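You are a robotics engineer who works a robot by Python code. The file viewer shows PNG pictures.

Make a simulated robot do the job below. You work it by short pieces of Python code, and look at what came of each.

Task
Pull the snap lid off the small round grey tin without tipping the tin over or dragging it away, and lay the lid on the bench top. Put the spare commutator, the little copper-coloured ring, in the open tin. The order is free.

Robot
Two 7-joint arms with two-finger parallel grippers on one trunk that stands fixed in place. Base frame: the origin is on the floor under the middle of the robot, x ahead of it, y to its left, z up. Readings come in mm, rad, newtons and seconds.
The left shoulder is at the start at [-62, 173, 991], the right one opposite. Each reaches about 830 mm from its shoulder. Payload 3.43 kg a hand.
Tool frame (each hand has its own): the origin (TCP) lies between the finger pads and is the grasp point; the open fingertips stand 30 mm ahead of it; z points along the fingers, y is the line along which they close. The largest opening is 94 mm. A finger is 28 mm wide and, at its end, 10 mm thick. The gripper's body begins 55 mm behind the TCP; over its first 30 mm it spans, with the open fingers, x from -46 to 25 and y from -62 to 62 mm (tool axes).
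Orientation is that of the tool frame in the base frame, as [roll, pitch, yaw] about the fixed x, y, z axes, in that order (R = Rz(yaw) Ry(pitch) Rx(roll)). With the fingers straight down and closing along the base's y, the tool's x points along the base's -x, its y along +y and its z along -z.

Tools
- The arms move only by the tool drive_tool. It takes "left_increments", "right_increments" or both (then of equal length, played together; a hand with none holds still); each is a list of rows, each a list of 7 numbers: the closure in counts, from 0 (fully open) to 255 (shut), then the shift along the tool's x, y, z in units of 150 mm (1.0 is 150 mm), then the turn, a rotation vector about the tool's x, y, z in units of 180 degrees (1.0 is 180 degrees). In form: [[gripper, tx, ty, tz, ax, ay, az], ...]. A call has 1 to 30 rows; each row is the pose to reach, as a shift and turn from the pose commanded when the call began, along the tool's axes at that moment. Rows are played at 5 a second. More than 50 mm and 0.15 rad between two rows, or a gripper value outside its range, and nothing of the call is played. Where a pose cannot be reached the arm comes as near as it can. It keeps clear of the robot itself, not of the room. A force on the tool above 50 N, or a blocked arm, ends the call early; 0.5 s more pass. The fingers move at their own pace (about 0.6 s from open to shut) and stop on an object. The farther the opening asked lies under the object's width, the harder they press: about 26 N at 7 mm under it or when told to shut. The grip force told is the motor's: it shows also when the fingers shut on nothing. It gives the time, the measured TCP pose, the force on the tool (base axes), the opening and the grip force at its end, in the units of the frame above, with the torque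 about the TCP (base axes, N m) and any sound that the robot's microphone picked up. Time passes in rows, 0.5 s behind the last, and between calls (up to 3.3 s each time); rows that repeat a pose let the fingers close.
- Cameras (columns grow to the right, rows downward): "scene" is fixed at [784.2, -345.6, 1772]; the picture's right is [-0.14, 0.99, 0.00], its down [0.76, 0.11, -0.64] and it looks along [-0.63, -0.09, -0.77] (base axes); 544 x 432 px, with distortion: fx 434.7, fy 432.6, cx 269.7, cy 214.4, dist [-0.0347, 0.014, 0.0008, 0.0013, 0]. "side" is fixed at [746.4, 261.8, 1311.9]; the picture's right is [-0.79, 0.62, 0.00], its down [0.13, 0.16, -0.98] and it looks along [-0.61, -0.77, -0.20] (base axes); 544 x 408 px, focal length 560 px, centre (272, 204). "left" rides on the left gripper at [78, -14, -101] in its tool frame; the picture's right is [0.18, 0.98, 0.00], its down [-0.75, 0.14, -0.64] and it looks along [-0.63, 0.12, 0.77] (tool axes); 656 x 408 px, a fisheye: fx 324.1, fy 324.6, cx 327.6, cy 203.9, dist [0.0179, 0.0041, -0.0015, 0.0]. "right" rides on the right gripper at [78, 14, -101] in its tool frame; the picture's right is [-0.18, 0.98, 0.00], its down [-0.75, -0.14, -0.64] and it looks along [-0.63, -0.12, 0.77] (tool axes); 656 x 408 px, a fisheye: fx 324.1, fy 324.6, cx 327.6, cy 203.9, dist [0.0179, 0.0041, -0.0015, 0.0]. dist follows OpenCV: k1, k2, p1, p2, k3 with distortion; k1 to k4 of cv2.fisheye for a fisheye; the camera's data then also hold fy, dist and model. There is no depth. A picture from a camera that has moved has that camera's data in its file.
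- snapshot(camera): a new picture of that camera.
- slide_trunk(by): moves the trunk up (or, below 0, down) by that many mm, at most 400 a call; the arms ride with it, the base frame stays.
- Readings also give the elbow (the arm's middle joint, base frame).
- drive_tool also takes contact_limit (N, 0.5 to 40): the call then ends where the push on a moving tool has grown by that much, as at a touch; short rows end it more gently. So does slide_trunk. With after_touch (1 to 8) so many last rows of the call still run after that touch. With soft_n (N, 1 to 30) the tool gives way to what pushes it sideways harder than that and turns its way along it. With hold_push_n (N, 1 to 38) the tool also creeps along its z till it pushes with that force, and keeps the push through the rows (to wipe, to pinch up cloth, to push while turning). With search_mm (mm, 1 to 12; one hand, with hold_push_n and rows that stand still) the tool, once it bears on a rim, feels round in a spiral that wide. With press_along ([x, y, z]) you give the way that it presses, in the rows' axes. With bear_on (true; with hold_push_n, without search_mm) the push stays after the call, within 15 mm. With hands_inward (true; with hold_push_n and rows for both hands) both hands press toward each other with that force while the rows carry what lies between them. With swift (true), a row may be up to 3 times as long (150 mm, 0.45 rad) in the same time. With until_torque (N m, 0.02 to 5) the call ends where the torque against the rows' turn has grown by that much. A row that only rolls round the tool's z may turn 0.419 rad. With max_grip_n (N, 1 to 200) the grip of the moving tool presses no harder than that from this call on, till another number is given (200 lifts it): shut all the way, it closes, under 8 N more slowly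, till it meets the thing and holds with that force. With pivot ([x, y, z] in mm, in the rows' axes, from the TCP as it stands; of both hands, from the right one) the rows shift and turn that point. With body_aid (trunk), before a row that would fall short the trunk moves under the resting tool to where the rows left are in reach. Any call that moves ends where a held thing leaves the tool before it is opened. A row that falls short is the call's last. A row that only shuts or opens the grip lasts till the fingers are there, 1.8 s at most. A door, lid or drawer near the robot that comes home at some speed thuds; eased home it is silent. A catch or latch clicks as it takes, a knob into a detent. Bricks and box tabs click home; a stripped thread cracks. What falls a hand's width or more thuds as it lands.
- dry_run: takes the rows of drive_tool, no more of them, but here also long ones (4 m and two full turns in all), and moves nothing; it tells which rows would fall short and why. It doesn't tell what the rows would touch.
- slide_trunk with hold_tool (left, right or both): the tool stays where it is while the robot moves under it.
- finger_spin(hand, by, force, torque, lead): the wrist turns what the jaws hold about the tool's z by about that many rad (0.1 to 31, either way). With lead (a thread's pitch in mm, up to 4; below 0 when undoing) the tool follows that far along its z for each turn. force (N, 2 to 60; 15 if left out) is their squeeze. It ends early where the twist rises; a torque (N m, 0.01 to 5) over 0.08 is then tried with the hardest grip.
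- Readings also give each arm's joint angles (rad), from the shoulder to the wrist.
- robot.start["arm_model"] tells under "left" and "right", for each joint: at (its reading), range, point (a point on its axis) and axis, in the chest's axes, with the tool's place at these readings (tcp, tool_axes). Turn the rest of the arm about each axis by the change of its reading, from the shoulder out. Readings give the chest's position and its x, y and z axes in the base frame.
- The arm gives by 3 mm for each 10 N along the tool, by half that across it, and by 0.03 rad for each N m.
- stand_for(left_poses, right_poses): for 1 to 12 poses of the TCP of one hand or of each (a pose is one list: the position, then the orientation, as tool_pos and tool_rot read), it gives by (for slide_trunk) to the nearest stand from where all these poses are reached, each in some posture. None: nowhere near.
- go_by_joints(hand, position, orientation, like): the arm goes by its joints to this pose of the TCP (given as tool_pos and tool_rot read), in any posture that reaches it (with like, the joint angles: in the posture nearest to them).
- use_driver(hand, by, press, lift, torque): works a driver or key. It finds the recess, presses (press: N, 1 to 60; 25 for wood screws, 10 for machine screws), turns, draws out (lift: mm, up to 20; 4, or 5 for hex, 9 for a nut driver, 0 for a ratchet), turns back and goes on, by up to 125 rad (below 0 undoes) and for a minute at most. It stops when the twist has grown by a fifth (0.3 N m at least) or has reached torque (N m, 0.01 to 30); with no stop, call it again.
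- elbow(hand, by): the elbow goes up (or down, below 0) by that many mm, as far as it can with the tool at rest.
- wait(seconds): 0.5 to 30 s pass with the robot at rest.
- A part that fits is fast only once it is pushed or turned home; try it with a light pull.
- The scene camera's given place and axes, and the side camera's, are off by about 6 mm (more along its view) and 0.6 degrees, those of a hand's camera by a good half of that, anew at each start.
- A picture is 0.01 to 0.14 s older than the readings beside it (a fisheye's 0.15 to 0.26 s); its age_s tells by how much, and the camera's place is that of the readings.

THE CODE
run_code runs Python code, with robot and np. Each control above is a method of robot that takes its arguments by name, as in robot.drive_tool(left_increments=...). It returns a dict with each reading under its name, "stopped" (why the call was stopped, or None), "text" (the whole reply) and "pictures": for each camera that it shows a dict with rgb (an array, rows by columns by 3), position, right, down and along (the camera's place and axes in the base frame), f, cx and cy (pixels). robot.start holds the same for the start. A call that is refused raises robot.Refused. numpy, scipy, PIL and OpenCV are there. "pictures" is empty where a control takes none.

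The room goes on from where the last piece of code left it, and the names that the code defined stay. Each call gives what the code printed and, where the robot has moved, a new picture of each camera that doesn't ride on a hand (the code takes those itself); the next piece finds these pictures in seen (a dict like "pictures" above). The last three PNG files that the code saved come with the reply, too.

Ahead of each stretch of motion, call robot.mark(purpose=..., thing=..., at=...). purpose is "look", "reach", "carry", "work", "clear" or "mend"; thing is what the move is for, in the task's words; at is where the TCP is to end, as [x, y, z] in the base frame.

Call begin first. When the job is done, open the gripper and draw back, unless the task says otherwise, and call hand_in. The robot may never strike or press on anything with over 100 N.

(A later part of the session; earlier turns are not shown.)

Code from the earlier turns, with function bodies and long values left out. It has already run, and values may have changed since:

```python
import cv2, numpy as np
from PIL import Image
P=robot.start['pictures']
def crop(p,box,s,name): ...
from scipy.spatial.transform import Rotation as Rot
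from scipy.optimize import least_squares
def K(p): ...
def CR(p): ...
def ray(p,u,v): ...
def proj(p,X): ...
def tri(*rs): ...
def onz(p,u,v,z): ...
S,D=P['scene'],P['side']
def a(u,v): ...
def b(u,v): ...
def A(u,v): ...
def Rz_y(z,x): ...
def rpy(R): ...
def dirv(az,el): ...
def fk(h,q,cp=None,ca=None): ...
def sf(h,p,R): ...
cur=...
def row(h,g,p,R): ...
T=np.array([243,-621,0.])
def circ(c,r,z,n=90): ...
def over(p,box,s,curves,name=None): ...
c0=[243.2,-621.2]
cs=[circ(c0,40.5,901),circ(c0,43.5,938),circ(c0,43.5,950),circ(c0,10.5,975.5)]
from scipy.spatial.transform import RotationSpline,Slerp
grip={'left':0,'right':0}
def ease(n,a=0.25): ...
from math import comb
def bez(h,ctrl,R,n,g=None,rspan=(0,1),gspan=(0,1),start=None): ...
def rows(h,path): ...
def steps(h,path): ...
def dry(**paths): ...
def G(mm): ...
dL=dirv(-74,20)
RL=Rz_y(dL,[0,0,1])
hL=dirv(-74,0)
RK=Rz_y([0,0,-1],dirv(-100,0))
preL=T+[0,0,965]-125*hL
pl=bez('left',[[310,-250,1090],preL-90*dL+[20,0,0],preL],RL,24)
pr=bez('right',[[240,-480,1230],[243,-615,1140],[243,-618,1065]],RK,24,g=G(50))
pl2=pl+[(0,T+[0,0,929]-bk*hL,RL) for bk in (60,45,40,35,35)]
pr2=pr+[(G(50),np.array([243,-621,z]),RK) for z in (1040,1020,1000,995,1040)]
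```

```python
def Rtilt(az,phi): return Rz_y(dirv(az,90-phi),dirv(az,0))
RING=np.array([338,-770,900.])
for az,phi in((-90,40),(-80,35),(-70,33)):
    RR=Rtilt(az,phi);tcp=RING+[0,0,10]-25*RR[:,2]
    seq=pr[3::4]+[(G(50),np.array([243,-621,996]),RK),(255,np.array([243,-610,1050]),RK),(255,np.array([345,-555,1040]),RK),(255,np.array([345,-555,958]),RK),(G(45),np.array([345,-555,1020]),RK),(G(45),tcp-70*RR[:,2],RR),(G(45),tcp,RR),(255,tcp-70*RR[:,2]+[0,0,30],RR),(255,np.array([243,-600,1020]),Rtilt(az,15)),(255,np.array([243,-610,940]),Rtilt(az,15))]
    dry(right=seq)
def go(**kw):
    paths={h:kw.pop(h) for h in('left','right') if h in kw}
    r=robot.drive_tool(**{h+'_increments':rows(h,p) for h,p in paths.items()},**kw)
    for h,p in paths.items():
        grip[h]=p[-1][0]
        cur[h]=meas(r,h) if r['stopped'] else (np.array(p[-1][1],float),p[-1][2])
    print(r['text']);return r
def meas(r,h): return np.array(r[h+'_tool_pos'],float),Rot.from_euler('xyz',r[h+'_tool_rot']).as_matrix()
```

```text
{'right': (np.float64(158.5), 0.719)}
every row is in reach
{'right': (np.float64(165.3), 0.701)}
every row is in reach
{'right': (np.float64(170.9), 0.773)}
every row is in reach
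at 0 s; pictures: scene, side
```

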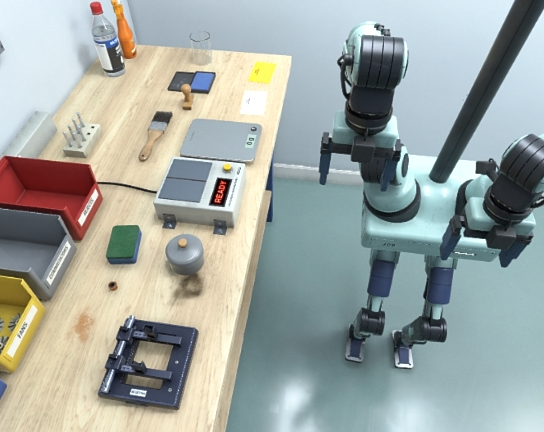

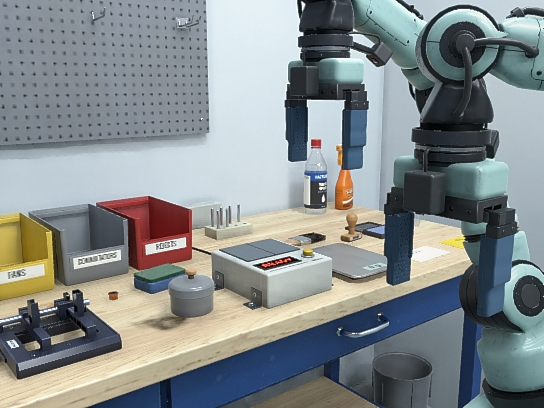

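```python
RK=Rz_y([0,0,-1],dirv(-90,0))
preL=T+[0,0,955]-115*hL
pl=bez('left',[[310,-250,1090],preL-90*dL+[20,0,0],preL],RL,24)
pr=bez('right',[[240,-480,1230],[243,-615,1140],[243,-619,1055]],RK,24,g=G(50))
dry(left=pl,right=pr)
robot.mark(purpose='reach',thing='small round grey tin and its snap lid',at=[243,-619,1055])
r=go(left=pl,right=pr)
def snap(c): return robot.snapshot(camera=c)['pictures'][c]
L1,R1=snap('left'),snap('right')
over(L1,(0,0,656,408),2,cs,'a.png');over(R1,(0,0,656,408),2,cs+[circ([336.7,-770.6],9,912)],'b.png');
```

```text
{'left': (np.float64(32.8), 0.114), 'right': (np.float64(28.5), 0.085)}
every row is in reach
t: 5.5
left_tool_pos: [210.6, -509.2, 954.2]
left_tool_rot: [-3.132, -1.219, -1.302]
left_ft_force: [0.5, 0.4, -0.4]
left_wrist_torque: [0.01, -0.01, 0.02]
left_opening: 93.8
left_gripper_force: 0.0
left_joint angles: [-0.934, 1.216, 0.405, 1.243, 0.565, -0.272, 1.936]
left_elbow: [135.4, -45.6, 1130.6]
right_tool_pos: [242.1, -616.9, 1052.7]
right_tool_rot: [-3.139, 0.002, -1.57]
right_ft_force: [0.2, -0.6, 0.3]
right_wrist_torque: [0.02, 0.0, -0.02]
right_opening: 50.6
right_gripper_force: 0.0
right_joint angles: [0.86, 0.37, -0.026, 0.77, -0.086, 1.632, -2.503]
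right_elbow: [69.4, -378.8, 1205.2]
left joints allow a turn about the tool's z of: [3.84, -2.618]
right joints allow a turn about the tool's z of: [5.76, -0.524]
trunk travel left (down, up): [-268.0, 67.0]
chest position: [-91.6, 0.1, 995.1]
chest axes: [[0.9884, 0.0, -0.152], [0.0, 1.0, 0.0], [0.152, 0.0, 0.9884]]
at 5 s; pictures: scene, side, a.png, b.png
```

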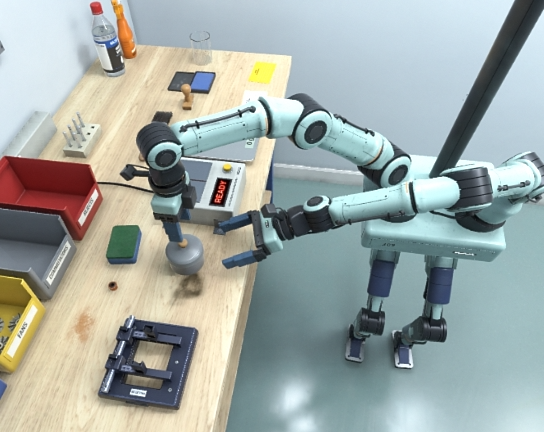

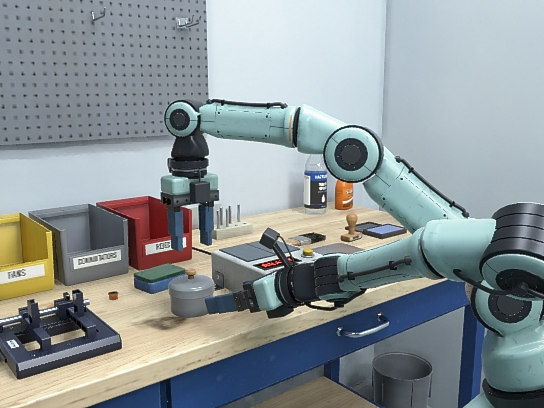

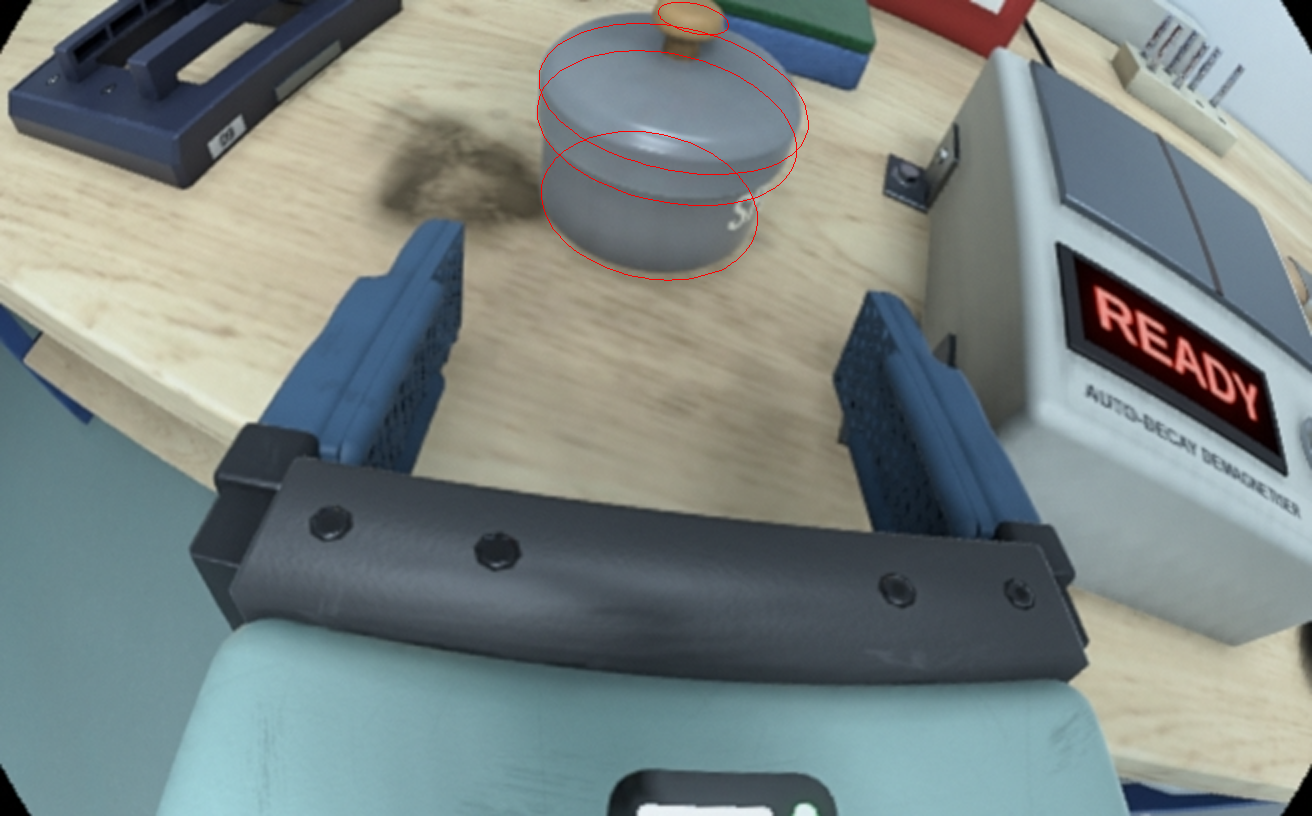

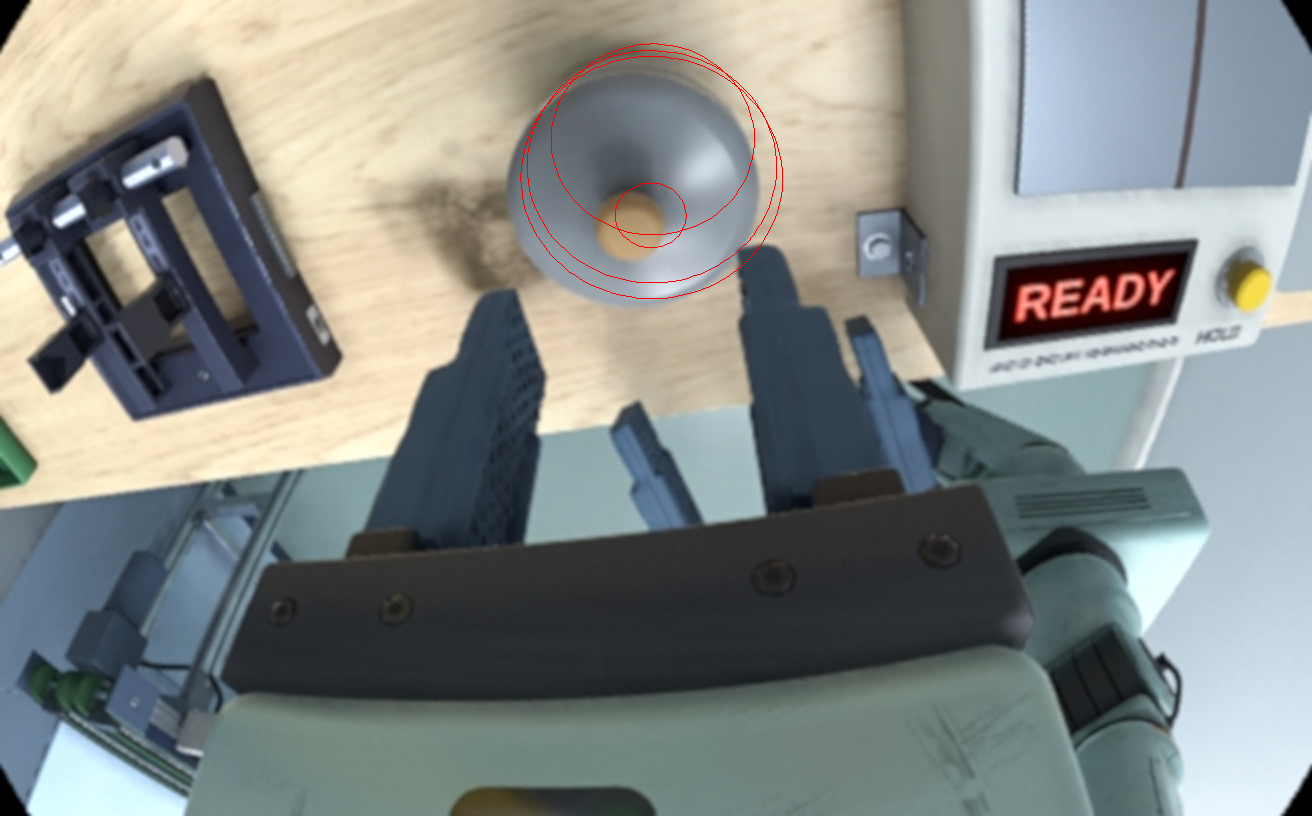

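```python
rr=robot.snapshot(camera='right');print(rr['text'])
R1b=rr['pictures']['right'];L1b=snap('left')
for p in(L1,L1b,R1,R1b): print(p['position'],p['along'],p['right'])
S1,D1=seen['scene'],seen['side']
def fingers(pose,op,w=14):
    p,R=pose;out=[]
    for s in(1,-1):
        y=s*op/2
        out.append(np.array([[w,y,-30],[w,y,30],[-w,y,30],[-w,y,-30]])@R.T+p)
    return out
mL,mR=meas(r,'left'),meas(r,'right')
print(mL[1].T@(L1['position']-mL[0]),mR[1].T@(R1['position']-mR[0]))
F=fingers(mL,93.8)+fingers(mR,50.6)
over(L1,(190,0,490,240),5,F,'a.png');over(R1,(200,20,500,260),5,F,'b.png')
Image.fromarray(np.hstack([over(S1,(150,180,290,290),6,F),over(D1,(155,220,275,330),6,F)])).save('c.png')
```

```text
taken
[ 207.5 -441.  1061.6] [ 0.024 -0.514 -0.857] [-0.93  -0.327  0.17 ]
[ 207.5 -441.  1061.6] [ 0.024 -0.514 -0.857] [-0.93  -0.327  0.17 ]
[ 227.  -696.  1154.7] [ 0.121  0.632 -0.765] [-0.983  0.184 -0.003]
[ 227.  -696.  1154.7] [ 0.121  0.632 -0.765] [-0.983  0.184 -0.003]
[ 77.882 -16.077 -99.356] [  78.884   14.898 -102.197]
at 5 s; pictures: a.png, b.png, c.png
```

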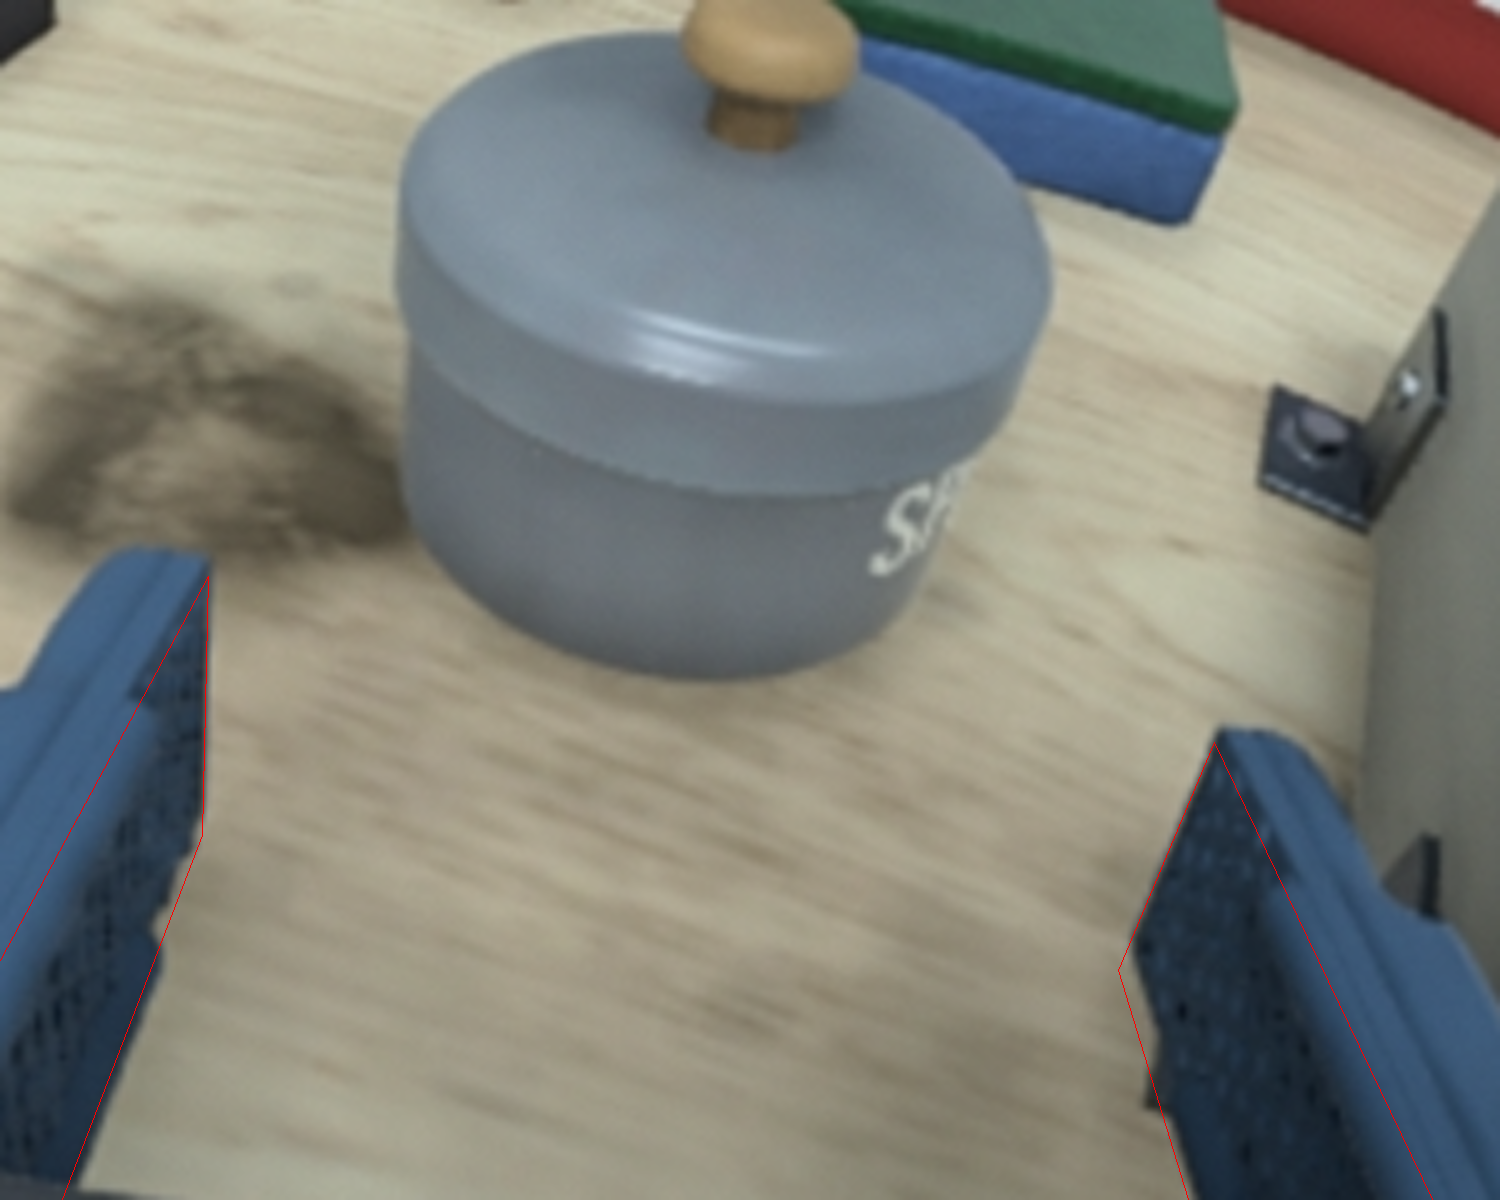

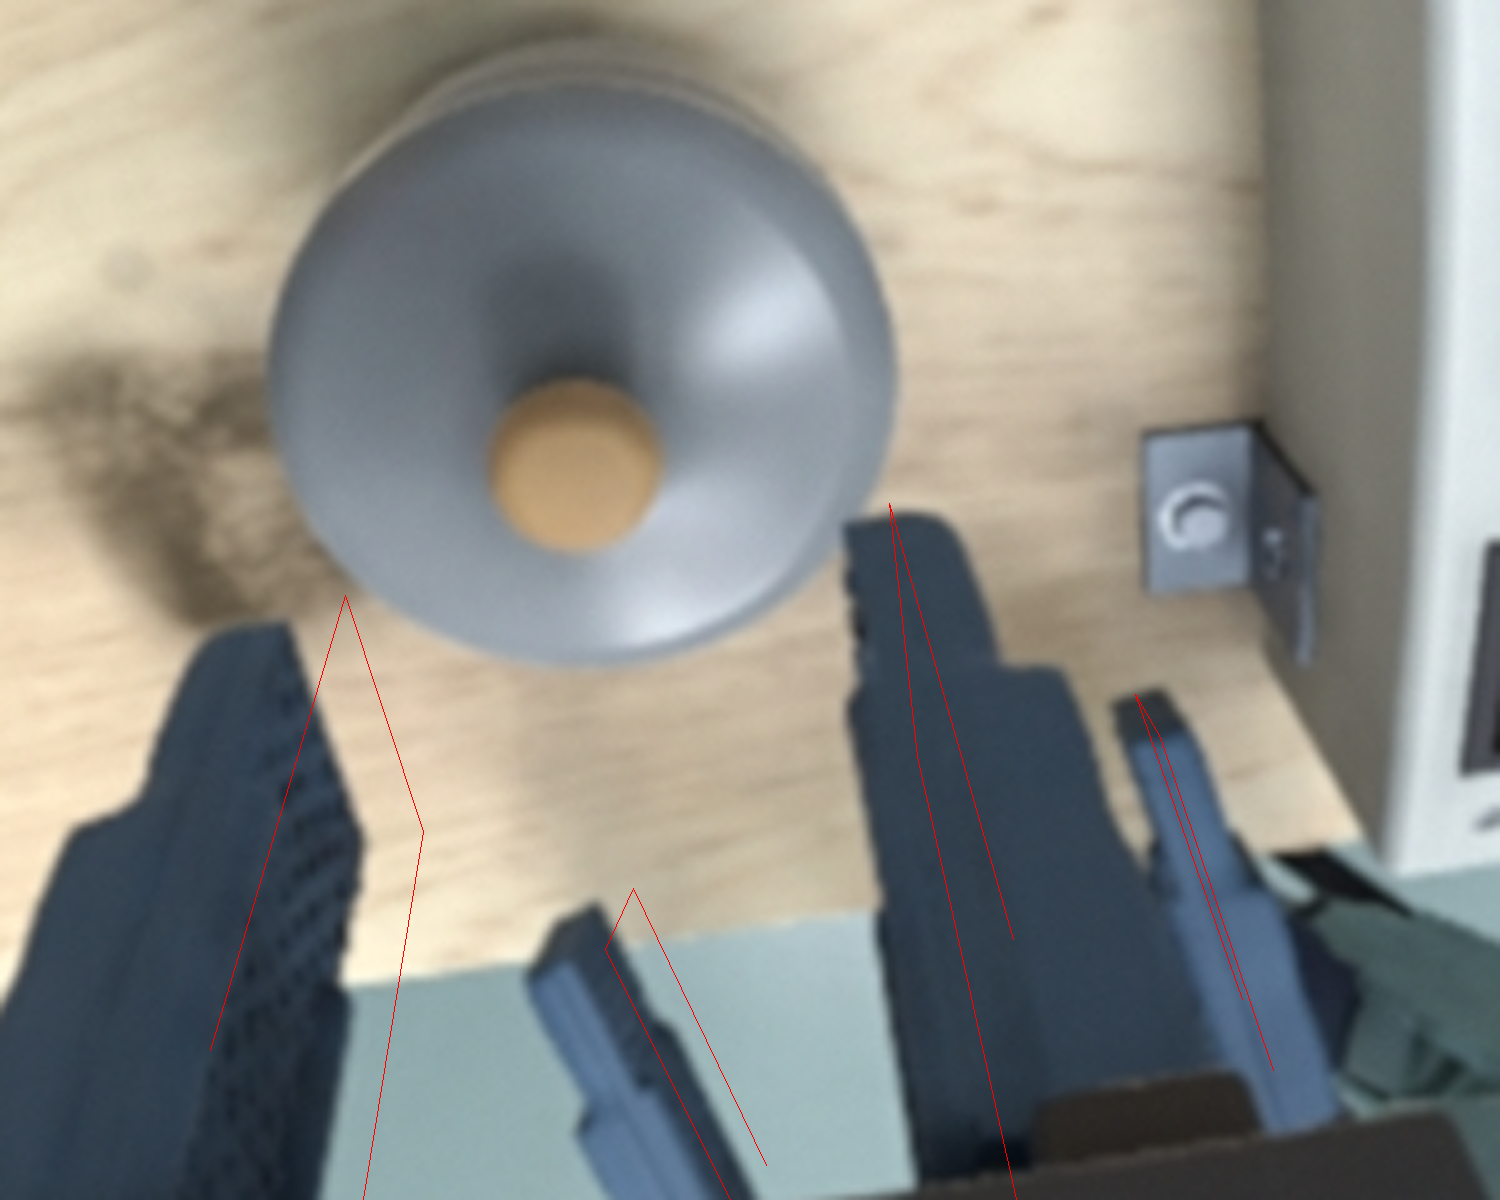

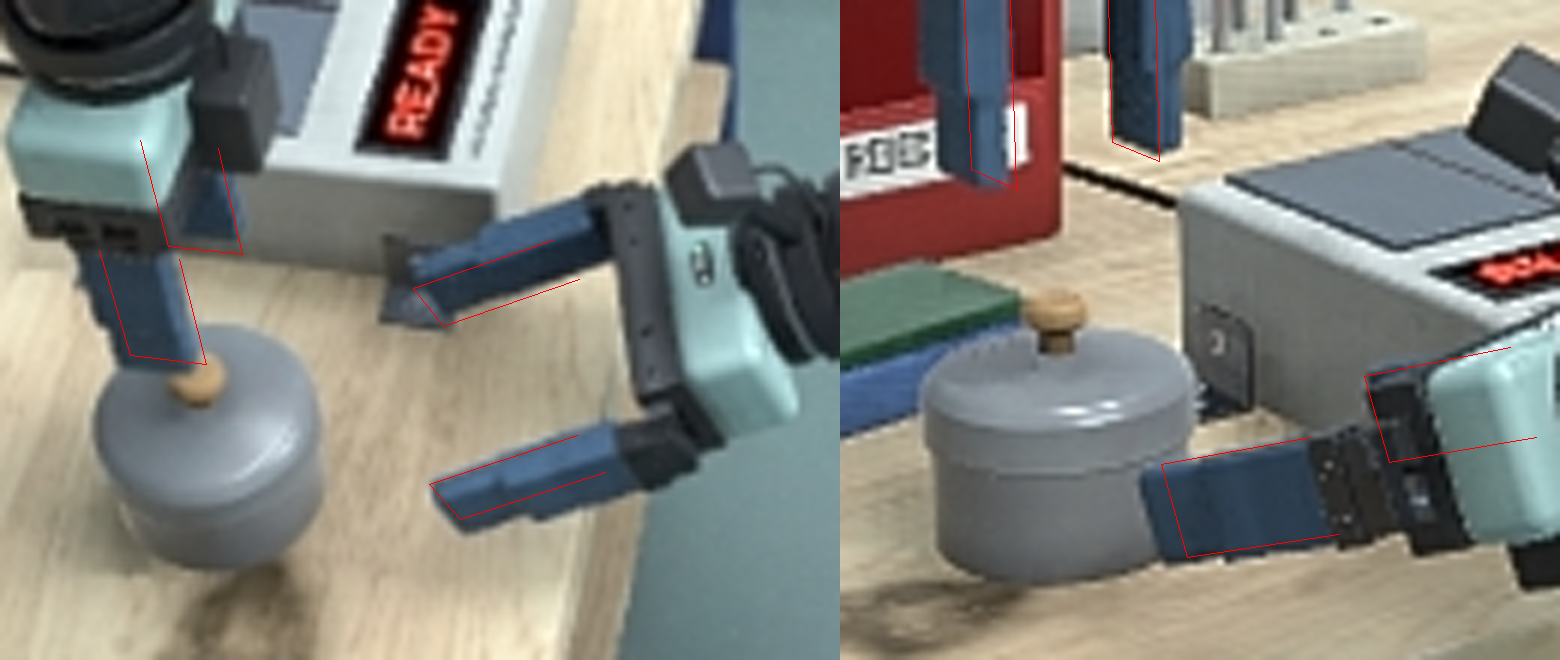

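```python
def orth(M):
    u,_,v=np.linalg.svd(M);return u@v
MNT={}
for h in('left','right'):
    p,R=meas(robot.start,h);MNT[h]=(R.T@(P[h]['position']-p),R.T@orth(CR(P[h]).T));print(MNT[h])
mm=(MNT['left'][0]*[1,-1,1]+MNT['right'][0])/2
MNT['left']=(mm*[1,-1,1],MNT['left'][1]);MNT['right']=(mm,MNT['right'][1])
def toolof(pic,h):
    R=orth(CR(pic).T)@MNT[h][1].T;return pic['position']-R@MNT[h][0],R
tL,tR,tR0=toolof(L1,'left'),toolof(R1,'right'),toolof(P['right'],'right')
print(tL[0],cur['left'][0],tR[0],cur['right'][0])
def fix(pic,e):
    C=orth(CR(pic).T);q=dict(pic);q['position']=pic['position']+C@e[:3]
    C=C@Rot.from_rotvec(np.radians(e[3:])).as_matrix();q['right'],q['down'],q['along']=C.T;return q
def px(box,s,pts): return (np.array(pts,float)+.5)/s-.5+np.array(box[:2])
l1=lambda *p:px((190,0),5,p); r1=lambda *p:px((200,20),5,p); full=lambda *p:px((0,0),2,p)
def W(t,pts): return np.array(pts,float)@t[1].T+t[0]
def dcurve(pic,X,pts):
    uv=proj(pic,X);out=[]
    for q in pts:
        i=np.argmin(np.linalg.norm(uv[:-1]-q,axis=1));t=uv[i+1]-uv[i];t/=np.linalg.norm(t)
        out.append(t[0]*(q-uv[i])[1]-t[1]*(q-uv[i])[0])
    return np.array(out)
def res(x,show=False):
    eL,eR,eS,eD=x[:24].reshape(4,6);cx,cy,zb,zs,zk,rb,rl,w,zt=x[24:33];sx,sz,y1,y2=x[33:37];ring=x[37:40];b1=x[40:43];ztop=x[43]
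    l,rr_,r0,s,d=fix(L1,eL),fix(R1,eR),fix(P['right'],eR),fix(S,eS),fix(D,eD);o={}
    o['lf']=proj(l,W(tL,[[w,-46.9,zt],[-w,-46.9,zt],[w,46.9,zt],[-w,46.9,zt]]))-l1((210,556),(203,815),(1220,728),(1133,945))
    o['rf']=proj(rr_,W(tR,[[w,-25.2,zt],[-w,-25.2,zt],[w,25.2,zt]]))-r1((289,622),(364,838),(843,521))
    o['rlf']=proj(rr_,W(tL,[[-w,-46.9,zt],[w,-46.9,zt],[-w,46.9,zt]]))-r1((598,902),(570,960),(1112,703))
    sc=[[sx,-y2,sz],[sx,-y1,sz],[sx,y1,sz],[sx,y2,sz]]
    o['ls']=proj(l,W(tL,sc))-full((330,522),(497,551),(897,590),(1019,594))
    o['rs']=proj(rr_,W(tR,sc))-full((282,611),(396,608),(773,577),(940,550))
    k=[cx,cy,zk]
    o['k']=np.r_[proj(l,k)-l1((770,42)),proj(rr_,k)-r1((576,464)),proj(s,k)-[a(741,263)],proj(d,k)-[b(768,213)],proj(r0,k)-px((20,40),6,[(443,499)])]
    o['ring']=np.r_[proj(s,ring)-[a(182,597)],proj(d,ring)-[b(146,381)],proj(r0,ring)-px((20,40),6,[(387,778)])]
    o['brk']=np.r_[proj(l,b1)-l1((1277,386)),proj(rr_,b1)-r1((1143,434)),proj(s,b1)-[a(580,142)]]
    o['sf']=proj(s,W(tL,[[w,-46.9,zt],[w,46.9,zt]]))-px((150,180),6,[(430,484),(414,286)])
    o['df']=proj(d,W(tR,[[w,25.2,zt],[-w,25.2,zt]]))-px((155,220),6,[(1110-840,138),(1153-840,155)])
    o['bot']=dcurve(l,circ(k,rb,zb,400),l1((420,540),(500,618),(600,665),(710,680),(820,664),(895,618)))
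    o['botd']=dcurve(d,circ(k,rb,zb,400),np.array([b(620,540),b(750,578),b(900,548),b(944,505)]))
    o['botr']=dcurve(rr_,circ(k,rb,zb,400),r1((590,36),(480,62),(700,58)))
    o['sk']=dcurve(l,circ(k,rl,zs,400),l1((410,335),(500,415),(620,470),(770,494),(900,482),(1000,425)))
    o['skd']=dcurve(d,circ(k,rl,zs,400),np.array([b(750,433)]))
    o['top']=dcurve(rr_,circ(k,rl,ztop,400),r1((266,380),(898,380),(590,668),(370,598),(790,590)))
    if show:
        for n in o: print(n,o[n].ravel().round(1))
    pri=np.r_[eL[:3]/2.5,eL[3:]/.35,eR[:3]/2.5,eR[3:]/.35,eS[:3]/5,eS[3:]/.5,eD[:3]/5,eD[3:]/.5,(w-13.5)/1,(zt-30)/.4,(ztop-zs-12)/1.5]
    return np.r_[np.concatenate([v.ravel() for v in o.values()])/.7,pri]
x0=np.r_[np.zeros(24),243,-621,901,938,975,40.5,43.5,14,30,25,-65,22,42,337,-770,912,150,-712,902,950]
sol=least_squares(res,x0,loss='soft_l1');x=sol.x;res(x,True)
sd=np.sqrt(np.diag(np.linalg.inv(sol.jac.T@sol.jac)))
print(x[:24].reshape(4,6));print(x[24:]);print(sd[24:])
E=dict(zip(('left','right','scene','side'),x[:24].reshape(4,6)))
```

```text
(array([  77.208,  -15.114, -100.868]), array([[ 0.182, -0.754, -0.631],
       [ 0.983,  0.139,  0.118],
       [-0.001, -0.642,  0.767]]))
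(array([  78.409,   15.313, -100.113]), array([[-0.184, -0.752, -0.633],
       [ 0.983, -0.141, -0.118],
       [-0.001, -0.644,  0.765]]))
[ 211.259 -509.925  953.808] [ 211.302 -510.455  955.   ] [ 242.62  -618.215 1054.254] [ 243. -619. 1055.]
lf [-0.1  0.5  0.1 -1.6  0.5  0.  -0.2  0.4]
rf [ 0.  -0.6  0.7  0.9 -1.3  0.8]
rlf [ 1.  -0.8  0.9 -1.  -0.6  0.3]
ls [-0.1  0.3  0.3 -0.1 -0.1 -0.1 -0.2 -0.1]
rs [-0.1 -0.4 -0.2  0.2  0.2 -0.1  0.   0.2]
k [-0.2 -0.5 -0.2 -0.5 -0.   0.9 -0.   1.  -0.3  0.2]
ring [ 0.2  0.4  0.2  0.2 -0.6  0.3]
brk [ 0.5  0.1 -3.6 -0.2 33.8 -3.6]
sf [-0.7 -0.3 -0.4  0.1]
df [-0.  -0.3  0.1 -0.1]
bot [-0.5 -0.4  0.2  0.1  0.1 -0.3]
botd [-0.3  0.5  0.2  0. ]
botr [0.3 0.1 0.4]
sk [ 0.  -0.3  0.3  0.   0.1  0. ]
skd [0.]
top [-0.  -0.7  0.5  1.5 -1.2]
[[-0.664  2.012  2.762  0.325 -0.096 -0.021]
 [ 4.318 -1.487  0.495  0.177  0.013 -0.099]
 [-0.521  0.734  0.636 -0.018  0.032 -0.361]
 [-0.475 -0.314  0.75  -0.011  0.009 -0.155]]
[ 245.365 -619.952  902.287  937.399  973.508   39.782   42.174   13.143
   30.032   22.124  -60.907   21.529   39.303  338.771 -767.334  911.164
  175.969 -607.576  960.972  950.845]
[0.259 0.46  1.033 0.642 0.706 0.497 0.381 0.241 0.358 0.937 0.807 0.357
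 0.628 1.441 2.6   2.07  0.615 0.599 0.634 1.294]
at 5 s; pictures: none, as the robot has not moved
```

```python
def res2(x):
    v=res(x);n=8+6+6+8+8+10+6;v[n+2:n+4]=0;return v
sol=least_squares(res2,x0,loss='soft_l1');x=sol.x
sd=np.sqrt(np.diag(np.linalg.inv(sol.jac.T@sol.jac)))
print(x[:24].reshape(4,6));print(x[24:]);print(sd[24:])
E=dict(zip(('left','right','scene','side'),x[:24].reshape(4,6)))
T=np.array([x[24],x[25],0]);ZB=x[26]
l=fix(L1,E['left']);rr_=fix(R1,E['right'])
print('near bracket',onz(rr_,*r1((1143,434))[0],ZB+1),onz(rr_,*r1((1150,593))[0],ZB+1),onz(rr_,*r1((1255,585))[0],ZB+1))
print('tester foot',onz(rr_,*r1((1265,660))[0],ZB),onz(l,*full((925,300))[0],ZB))
for az in(-70,-74):
  for el in(17,19,21):
    R=Rz_y(dirv(az,el),[0,0,1]);h_=dirv(az,0)
    bks=(60,40,36,34,32,30,28,26,20)
    print(az,el,end=' ');dry(left=[(0,T+[0,0,931]-bk*h_,R) for bk in bks])
```

```text
[[-0.674  1.955  2.706  0.284 -0.1   -0.036]
 [ 4.304 -1.531  0.388  0.153  0.04  -0.077]
 [-0.648  0.527  1.811 -0.052 -0.015 -0.511]
 [-0.124 -0.576  0.297 -0.019 -0.013 -0.204]]
[ 245.354 -619.898  902.219  937.348  973.422   39.795   42.174   13.13
   30.018   22.117  -60.916   21.556   39.355  339.163 -767.432  910.686
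  157.303 -708.891  901.715  950.808]
[0.258 0.456 1.029 0.631 0.68  0.501 0.375 0.232 0.355 0.927 0.805 0.358
 0.631 1.4   2.602 2.128 1.022 2.809 2.093 1.292]
near bracket [ 158.655 -580.401  903.219] [ 158.039 -549.155  903.219] [ 138.072 -548.16   903.219]
tester foot [ 135.242 -531.142  902.219] [ 135.467 -621.618  902.219]
-70 17 {'left': (np.float64(59.8), 0.087)}
left hand would fall short: row 8, 9 (row 8: the arm is stretched; short by 5.0 mm and 0.0 rad; no clear posture reaches the last pose from here; with body_aid the robot looks for a place from which the rows are in reach)
-70 19 {'left': (np.float64(59.8), 0.072)}
left hand would fall short: row 7, 8, 9 (row 7: the arm is stretched; short by 4.0 mm and 0.0 rad; no clear posture reaches the last pose from here; with body_aid the robot looks for a place from which the rows are in reach)
-70 21 {'left': (np.float64(59.8), 0.072)}
left hand would fall short: row 6, 7, 8, 9 (row 6: the arm is stretched; short by 5.0 mm and 0.0 rad; no clear posture reaches the last pose from here; with body_aid the robot looks for a place from which the rows are in reach)
-74 17 {'left': (np.float64(59.7), 0.052)}
left hand would fall short: row 7, 8, 9 (row 7: the arm is stretched; short by 3.0 mm and 0.0 rad; no clear posture reaches the last pose from here; with body_aid the robot looks for a place from which the rows are in reach)
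-74 19 {'left': (np.float64(59.7), 0.017)}
left hand would fall short: row 6, 7, 8, 9 (row 6: the arm is stretched; short by 3.0 mm and 0.0 rad; no clear posture reaches the last pose from here; with body_aid the robot looks for a place from which the rows are in reach)
-74 21 {'left': (np.float64(59.7), 0.017)}
left hand would fall short: row 5, 6, 7, 8, 9 (row 5: the arm is stretched; short by 4.0 mm and 0.0 rad; no clear posture reaches the last pose from here; with body_aid the robot looks for a place from which the rows are in reach)
at 5 s; pictures: scene, side
```

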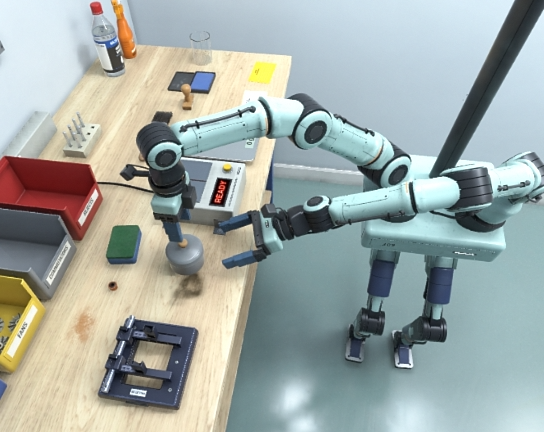

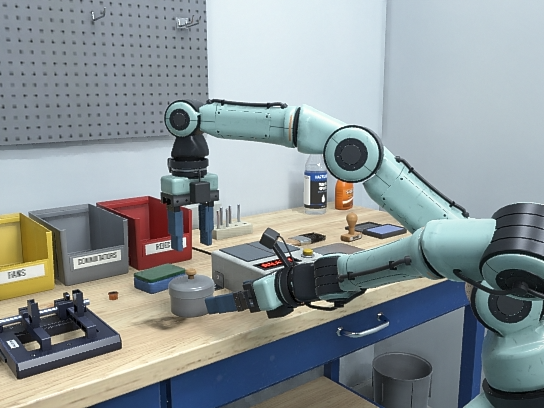

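```python
print('stem base',tri(ray(l,*l1((753,128))[0]),(T,np.array([0,0,1.]))))
hL=dirv(-70,0);RL=Rz_y(dirv(-70,20),[0,0,1])
gL=T+[0,0,930.5]-33.5*hL
gR=T+[0,-0.5,995]
pl=bez('left',[gL-35*hL+[0,0,5],gL],RL,12,rspan=(0,.6))
pr=bez('right',[gR+[0,0,30],gR],RK,12,g=G(42))
dry(left=pl,right=pr)
robot.mark(purpose='reach',thing='small round grey tin (left hand) and the knob of its snap lid (right hand)',at=list(gR))
r=go(left=pl,right=pr,contact_limit=10)
def shots():
    o={c:snap(c) for c in('left','right','scene','side')}
    tp={h:toolof(o[h],h) for h in('left','right')};print({h:tp[h][0] for h in tp})
    return {c:fix(o[c],E[c]) for c in o},tp
V2,tp=shots()
cs=[circ(T,39.8,ZB),circ(T,42.2,937.3),circ(T,10.3,973.4)]
over(V2['left'],(0,0,656,408),2,cs,'a.png');over(V2['right'],(0,0,656,408),2,cs,'b.png')
Image.fromarray(np.hstack([over(V2['scene'],(140,190,270,300),6,[]),over(V2['side'],(155,230,285,340),6,[])])).save('c.png')
```

```text
stem base (array([ 245.118, -619.948,  961.058]), [0.2, 0.2])
{'left': (np.float64(10.0), 0.013), 'right': (np.float64(6.5), 0.0)}
every row is in reach
t: 10.6
left_tool_pos: [233.4, -587.9, 930.1]
left_tool_rot: [3.136, -1.22, -1.219]
left_ft_force: [-0.6, 0.6, -1.4]
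left_wrist_torque: [-0.01, -0.01, -0.01]
left_opening: 93.8
left_gripper_force: 0.1
left_joint angles: [-1.251, 1.733, -0.578, 0.23, 0.559, 0.26, 2.89]
left_elbow: [58.0, -127.3, 996.0]
right_tool_pos: [244.6, -618.4, 994.4]
right_tool_rot: [-3.141, 0.002, -1.57]
right_ft_force: [1.0, 0.2, -0.1]
right_wrist_torque: [0.0, 0.02, 0.0]
right_opening: 41.5
right_gripper_force: 0.1
right_joint angles: [0.871, 0.36, -0.026, 0.983, -0.082, 1.428, -2.494]
right_elbow: [67.1, -377.3, 1206.8]
left joints allow a turn about the tool's z of: [6.283, -0.175]
right joints allow a turn about the tool's z of: [0.698, -0.524]
trunk travel left (down, up): [-268.0, 67.0]
chest position: [-91.5, 0.1, 995.0]
chest axes: [[0.9883, 0.0, -0.1524], [0.0, 1.0, 0.0], [0.1524, 0.0, 0.9883]]
{'left': array([ 232.561, -589.171,  930.84 ]), 'right': array([ 245.763, -619.702,  995.578])}
at 11 s; pictures: scene, side, a.png, b.png, c.png
```

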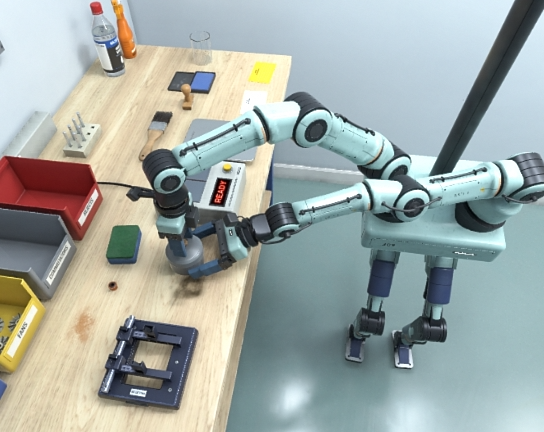

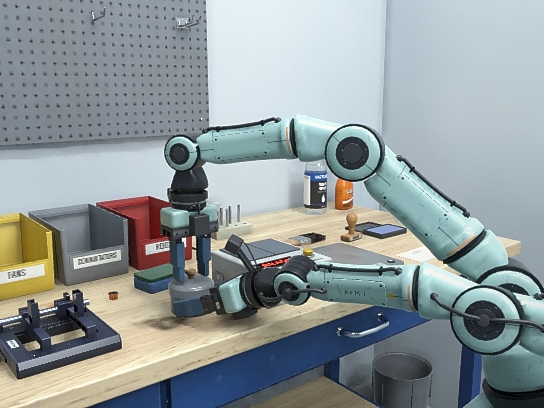

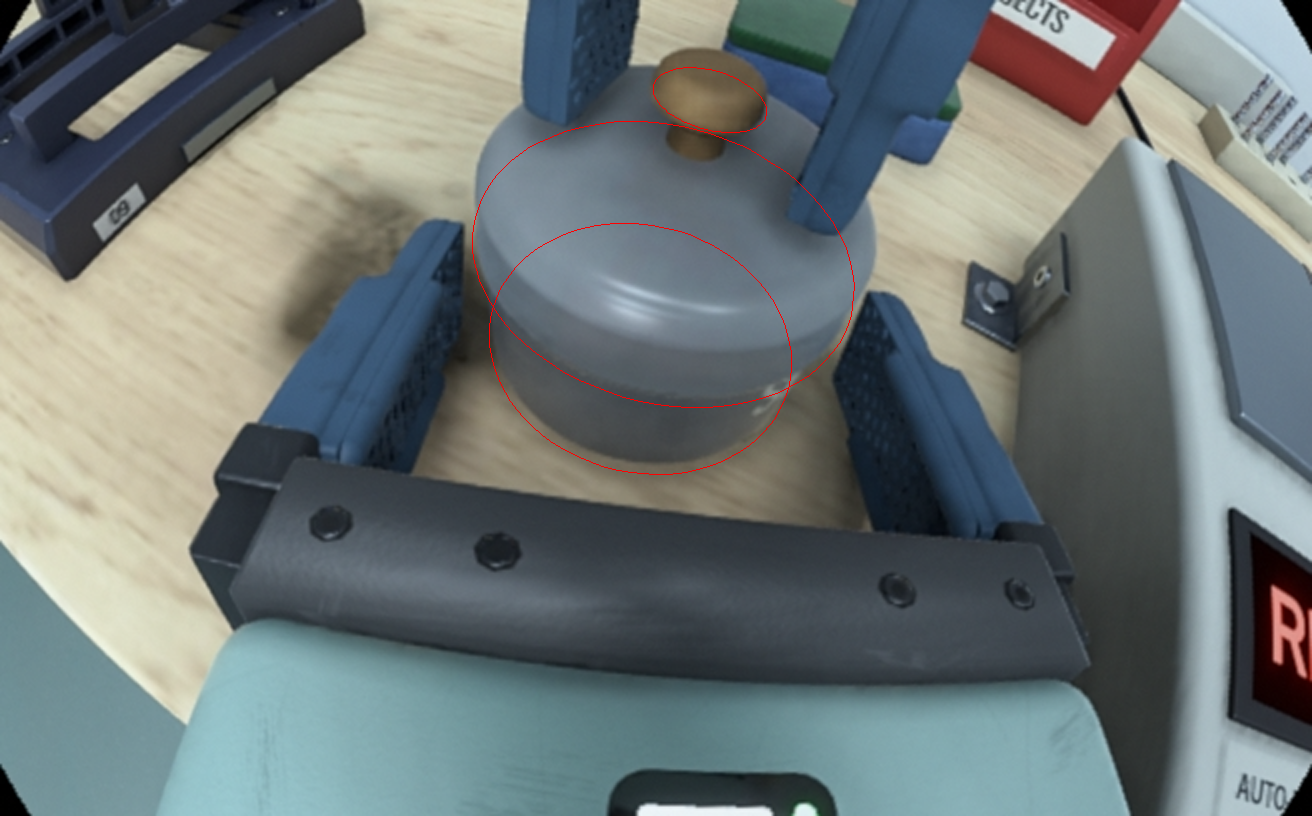

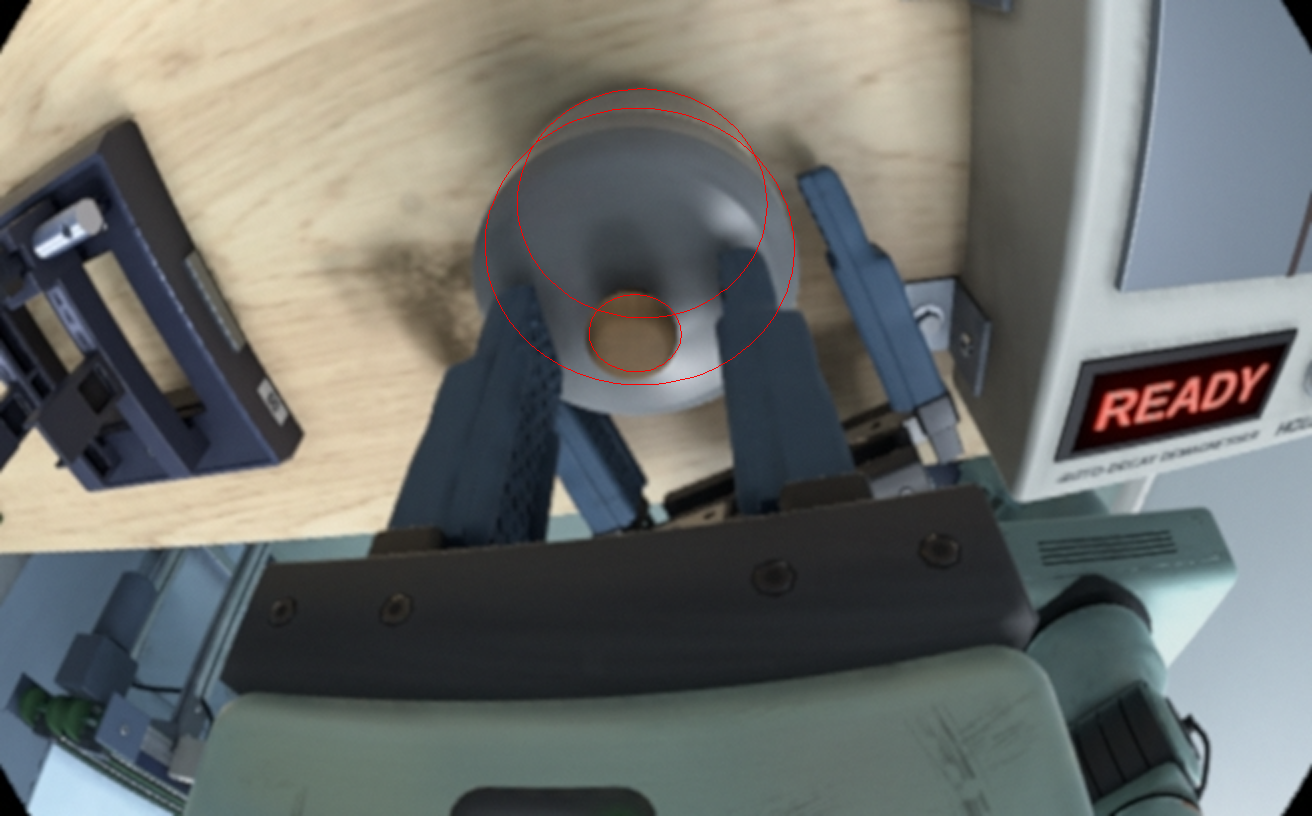

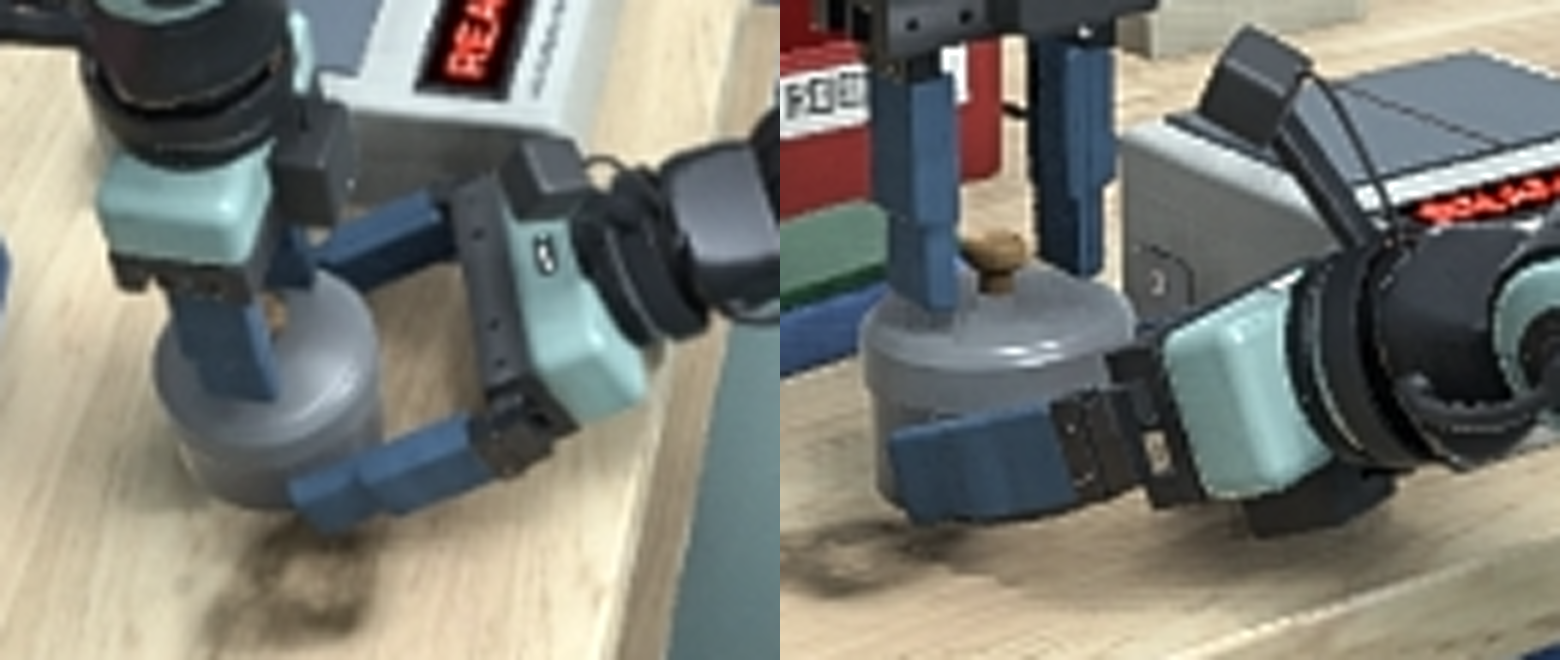

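```python
robot.mark(purpose='reach',thing='small round grey tin (left hand) and the knob of its snap lid (right hand)',at=list(gR))
r=go(left=[(g,*cur['left']) for g in (0,0,G(86),G(78),G(68))],right=[(g,*cur['right']) for g in (G(30),G(20),G(10),255,255)])
V3,tp=shots()
over(V3['left'],(0,0,656,408),2,cs,'a.png');over(V3['right'],(0,0,656,408),2,cs,'b.png')
Image.fromarray(np.hstack([over(V3['scene'],(140,190,270,300),6,[]),over(V3['side'],(155,230,285,340),6,[])])).save('c.png')
```

```text
t: 12.1
left_tool_pos: [232.0, -587.9, 928.0]
left_tool_rot: [3.131, -1.216, -1.212]
left_ft_force: [1.7, -0.5, -0.3]
left_mean force: [0.32, -0.03, 0.03]
left_wrist_torque: [0.01, 0.04, 0.02]
left_opening: 79.0
left_gripper_force: 24.7
left_joint angles: [-1.253, 1.731, -0.578, 0.236, 0.56, 0.262, 2.892]
left_elbow: [58.0, -127.2, 994.6]
right_tool_pos: [245.2, -619.2, 996.5]
right_tool_rot: [-3.141, 0.002, -1.57]
right_ft_force: [-1.3, 0.7, 2.4]
right_mean force: [-0.35, -0.13, 0.94]
right_wrist_torque: [0.03, 0.03, 0.05]
right_opening: 19.4
right_gripper_force: 25.8
right_joint angles: [0.869, 0.361, -0.028, 0.977, -0.084, 1.433, -2.496]
right_elbow: [66.1, -381.3, 1208.4]
left joints allow a turn about the tool's z of: [5.061, -0.175]
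right joints allow a turn about the tool's z of: [2.443, -0.524]
trunk travel left (down, up): [-268.0, 67.0]
chest position: [-91.6, 0.0, 995.0]
chest axes: [[0.9883, 0.0, -0.1522], [0.0, 1.0, 0.0001], [0.1522, -0.0001, 0.9883]]
heard: pop
{'left': array([ 232.264, -587.95 ,  929.864]), 'right': array([ 245.684, -620.284,  996.032])}
at 12 s; pictures: scene, side, a.png, b.png, c.png
```

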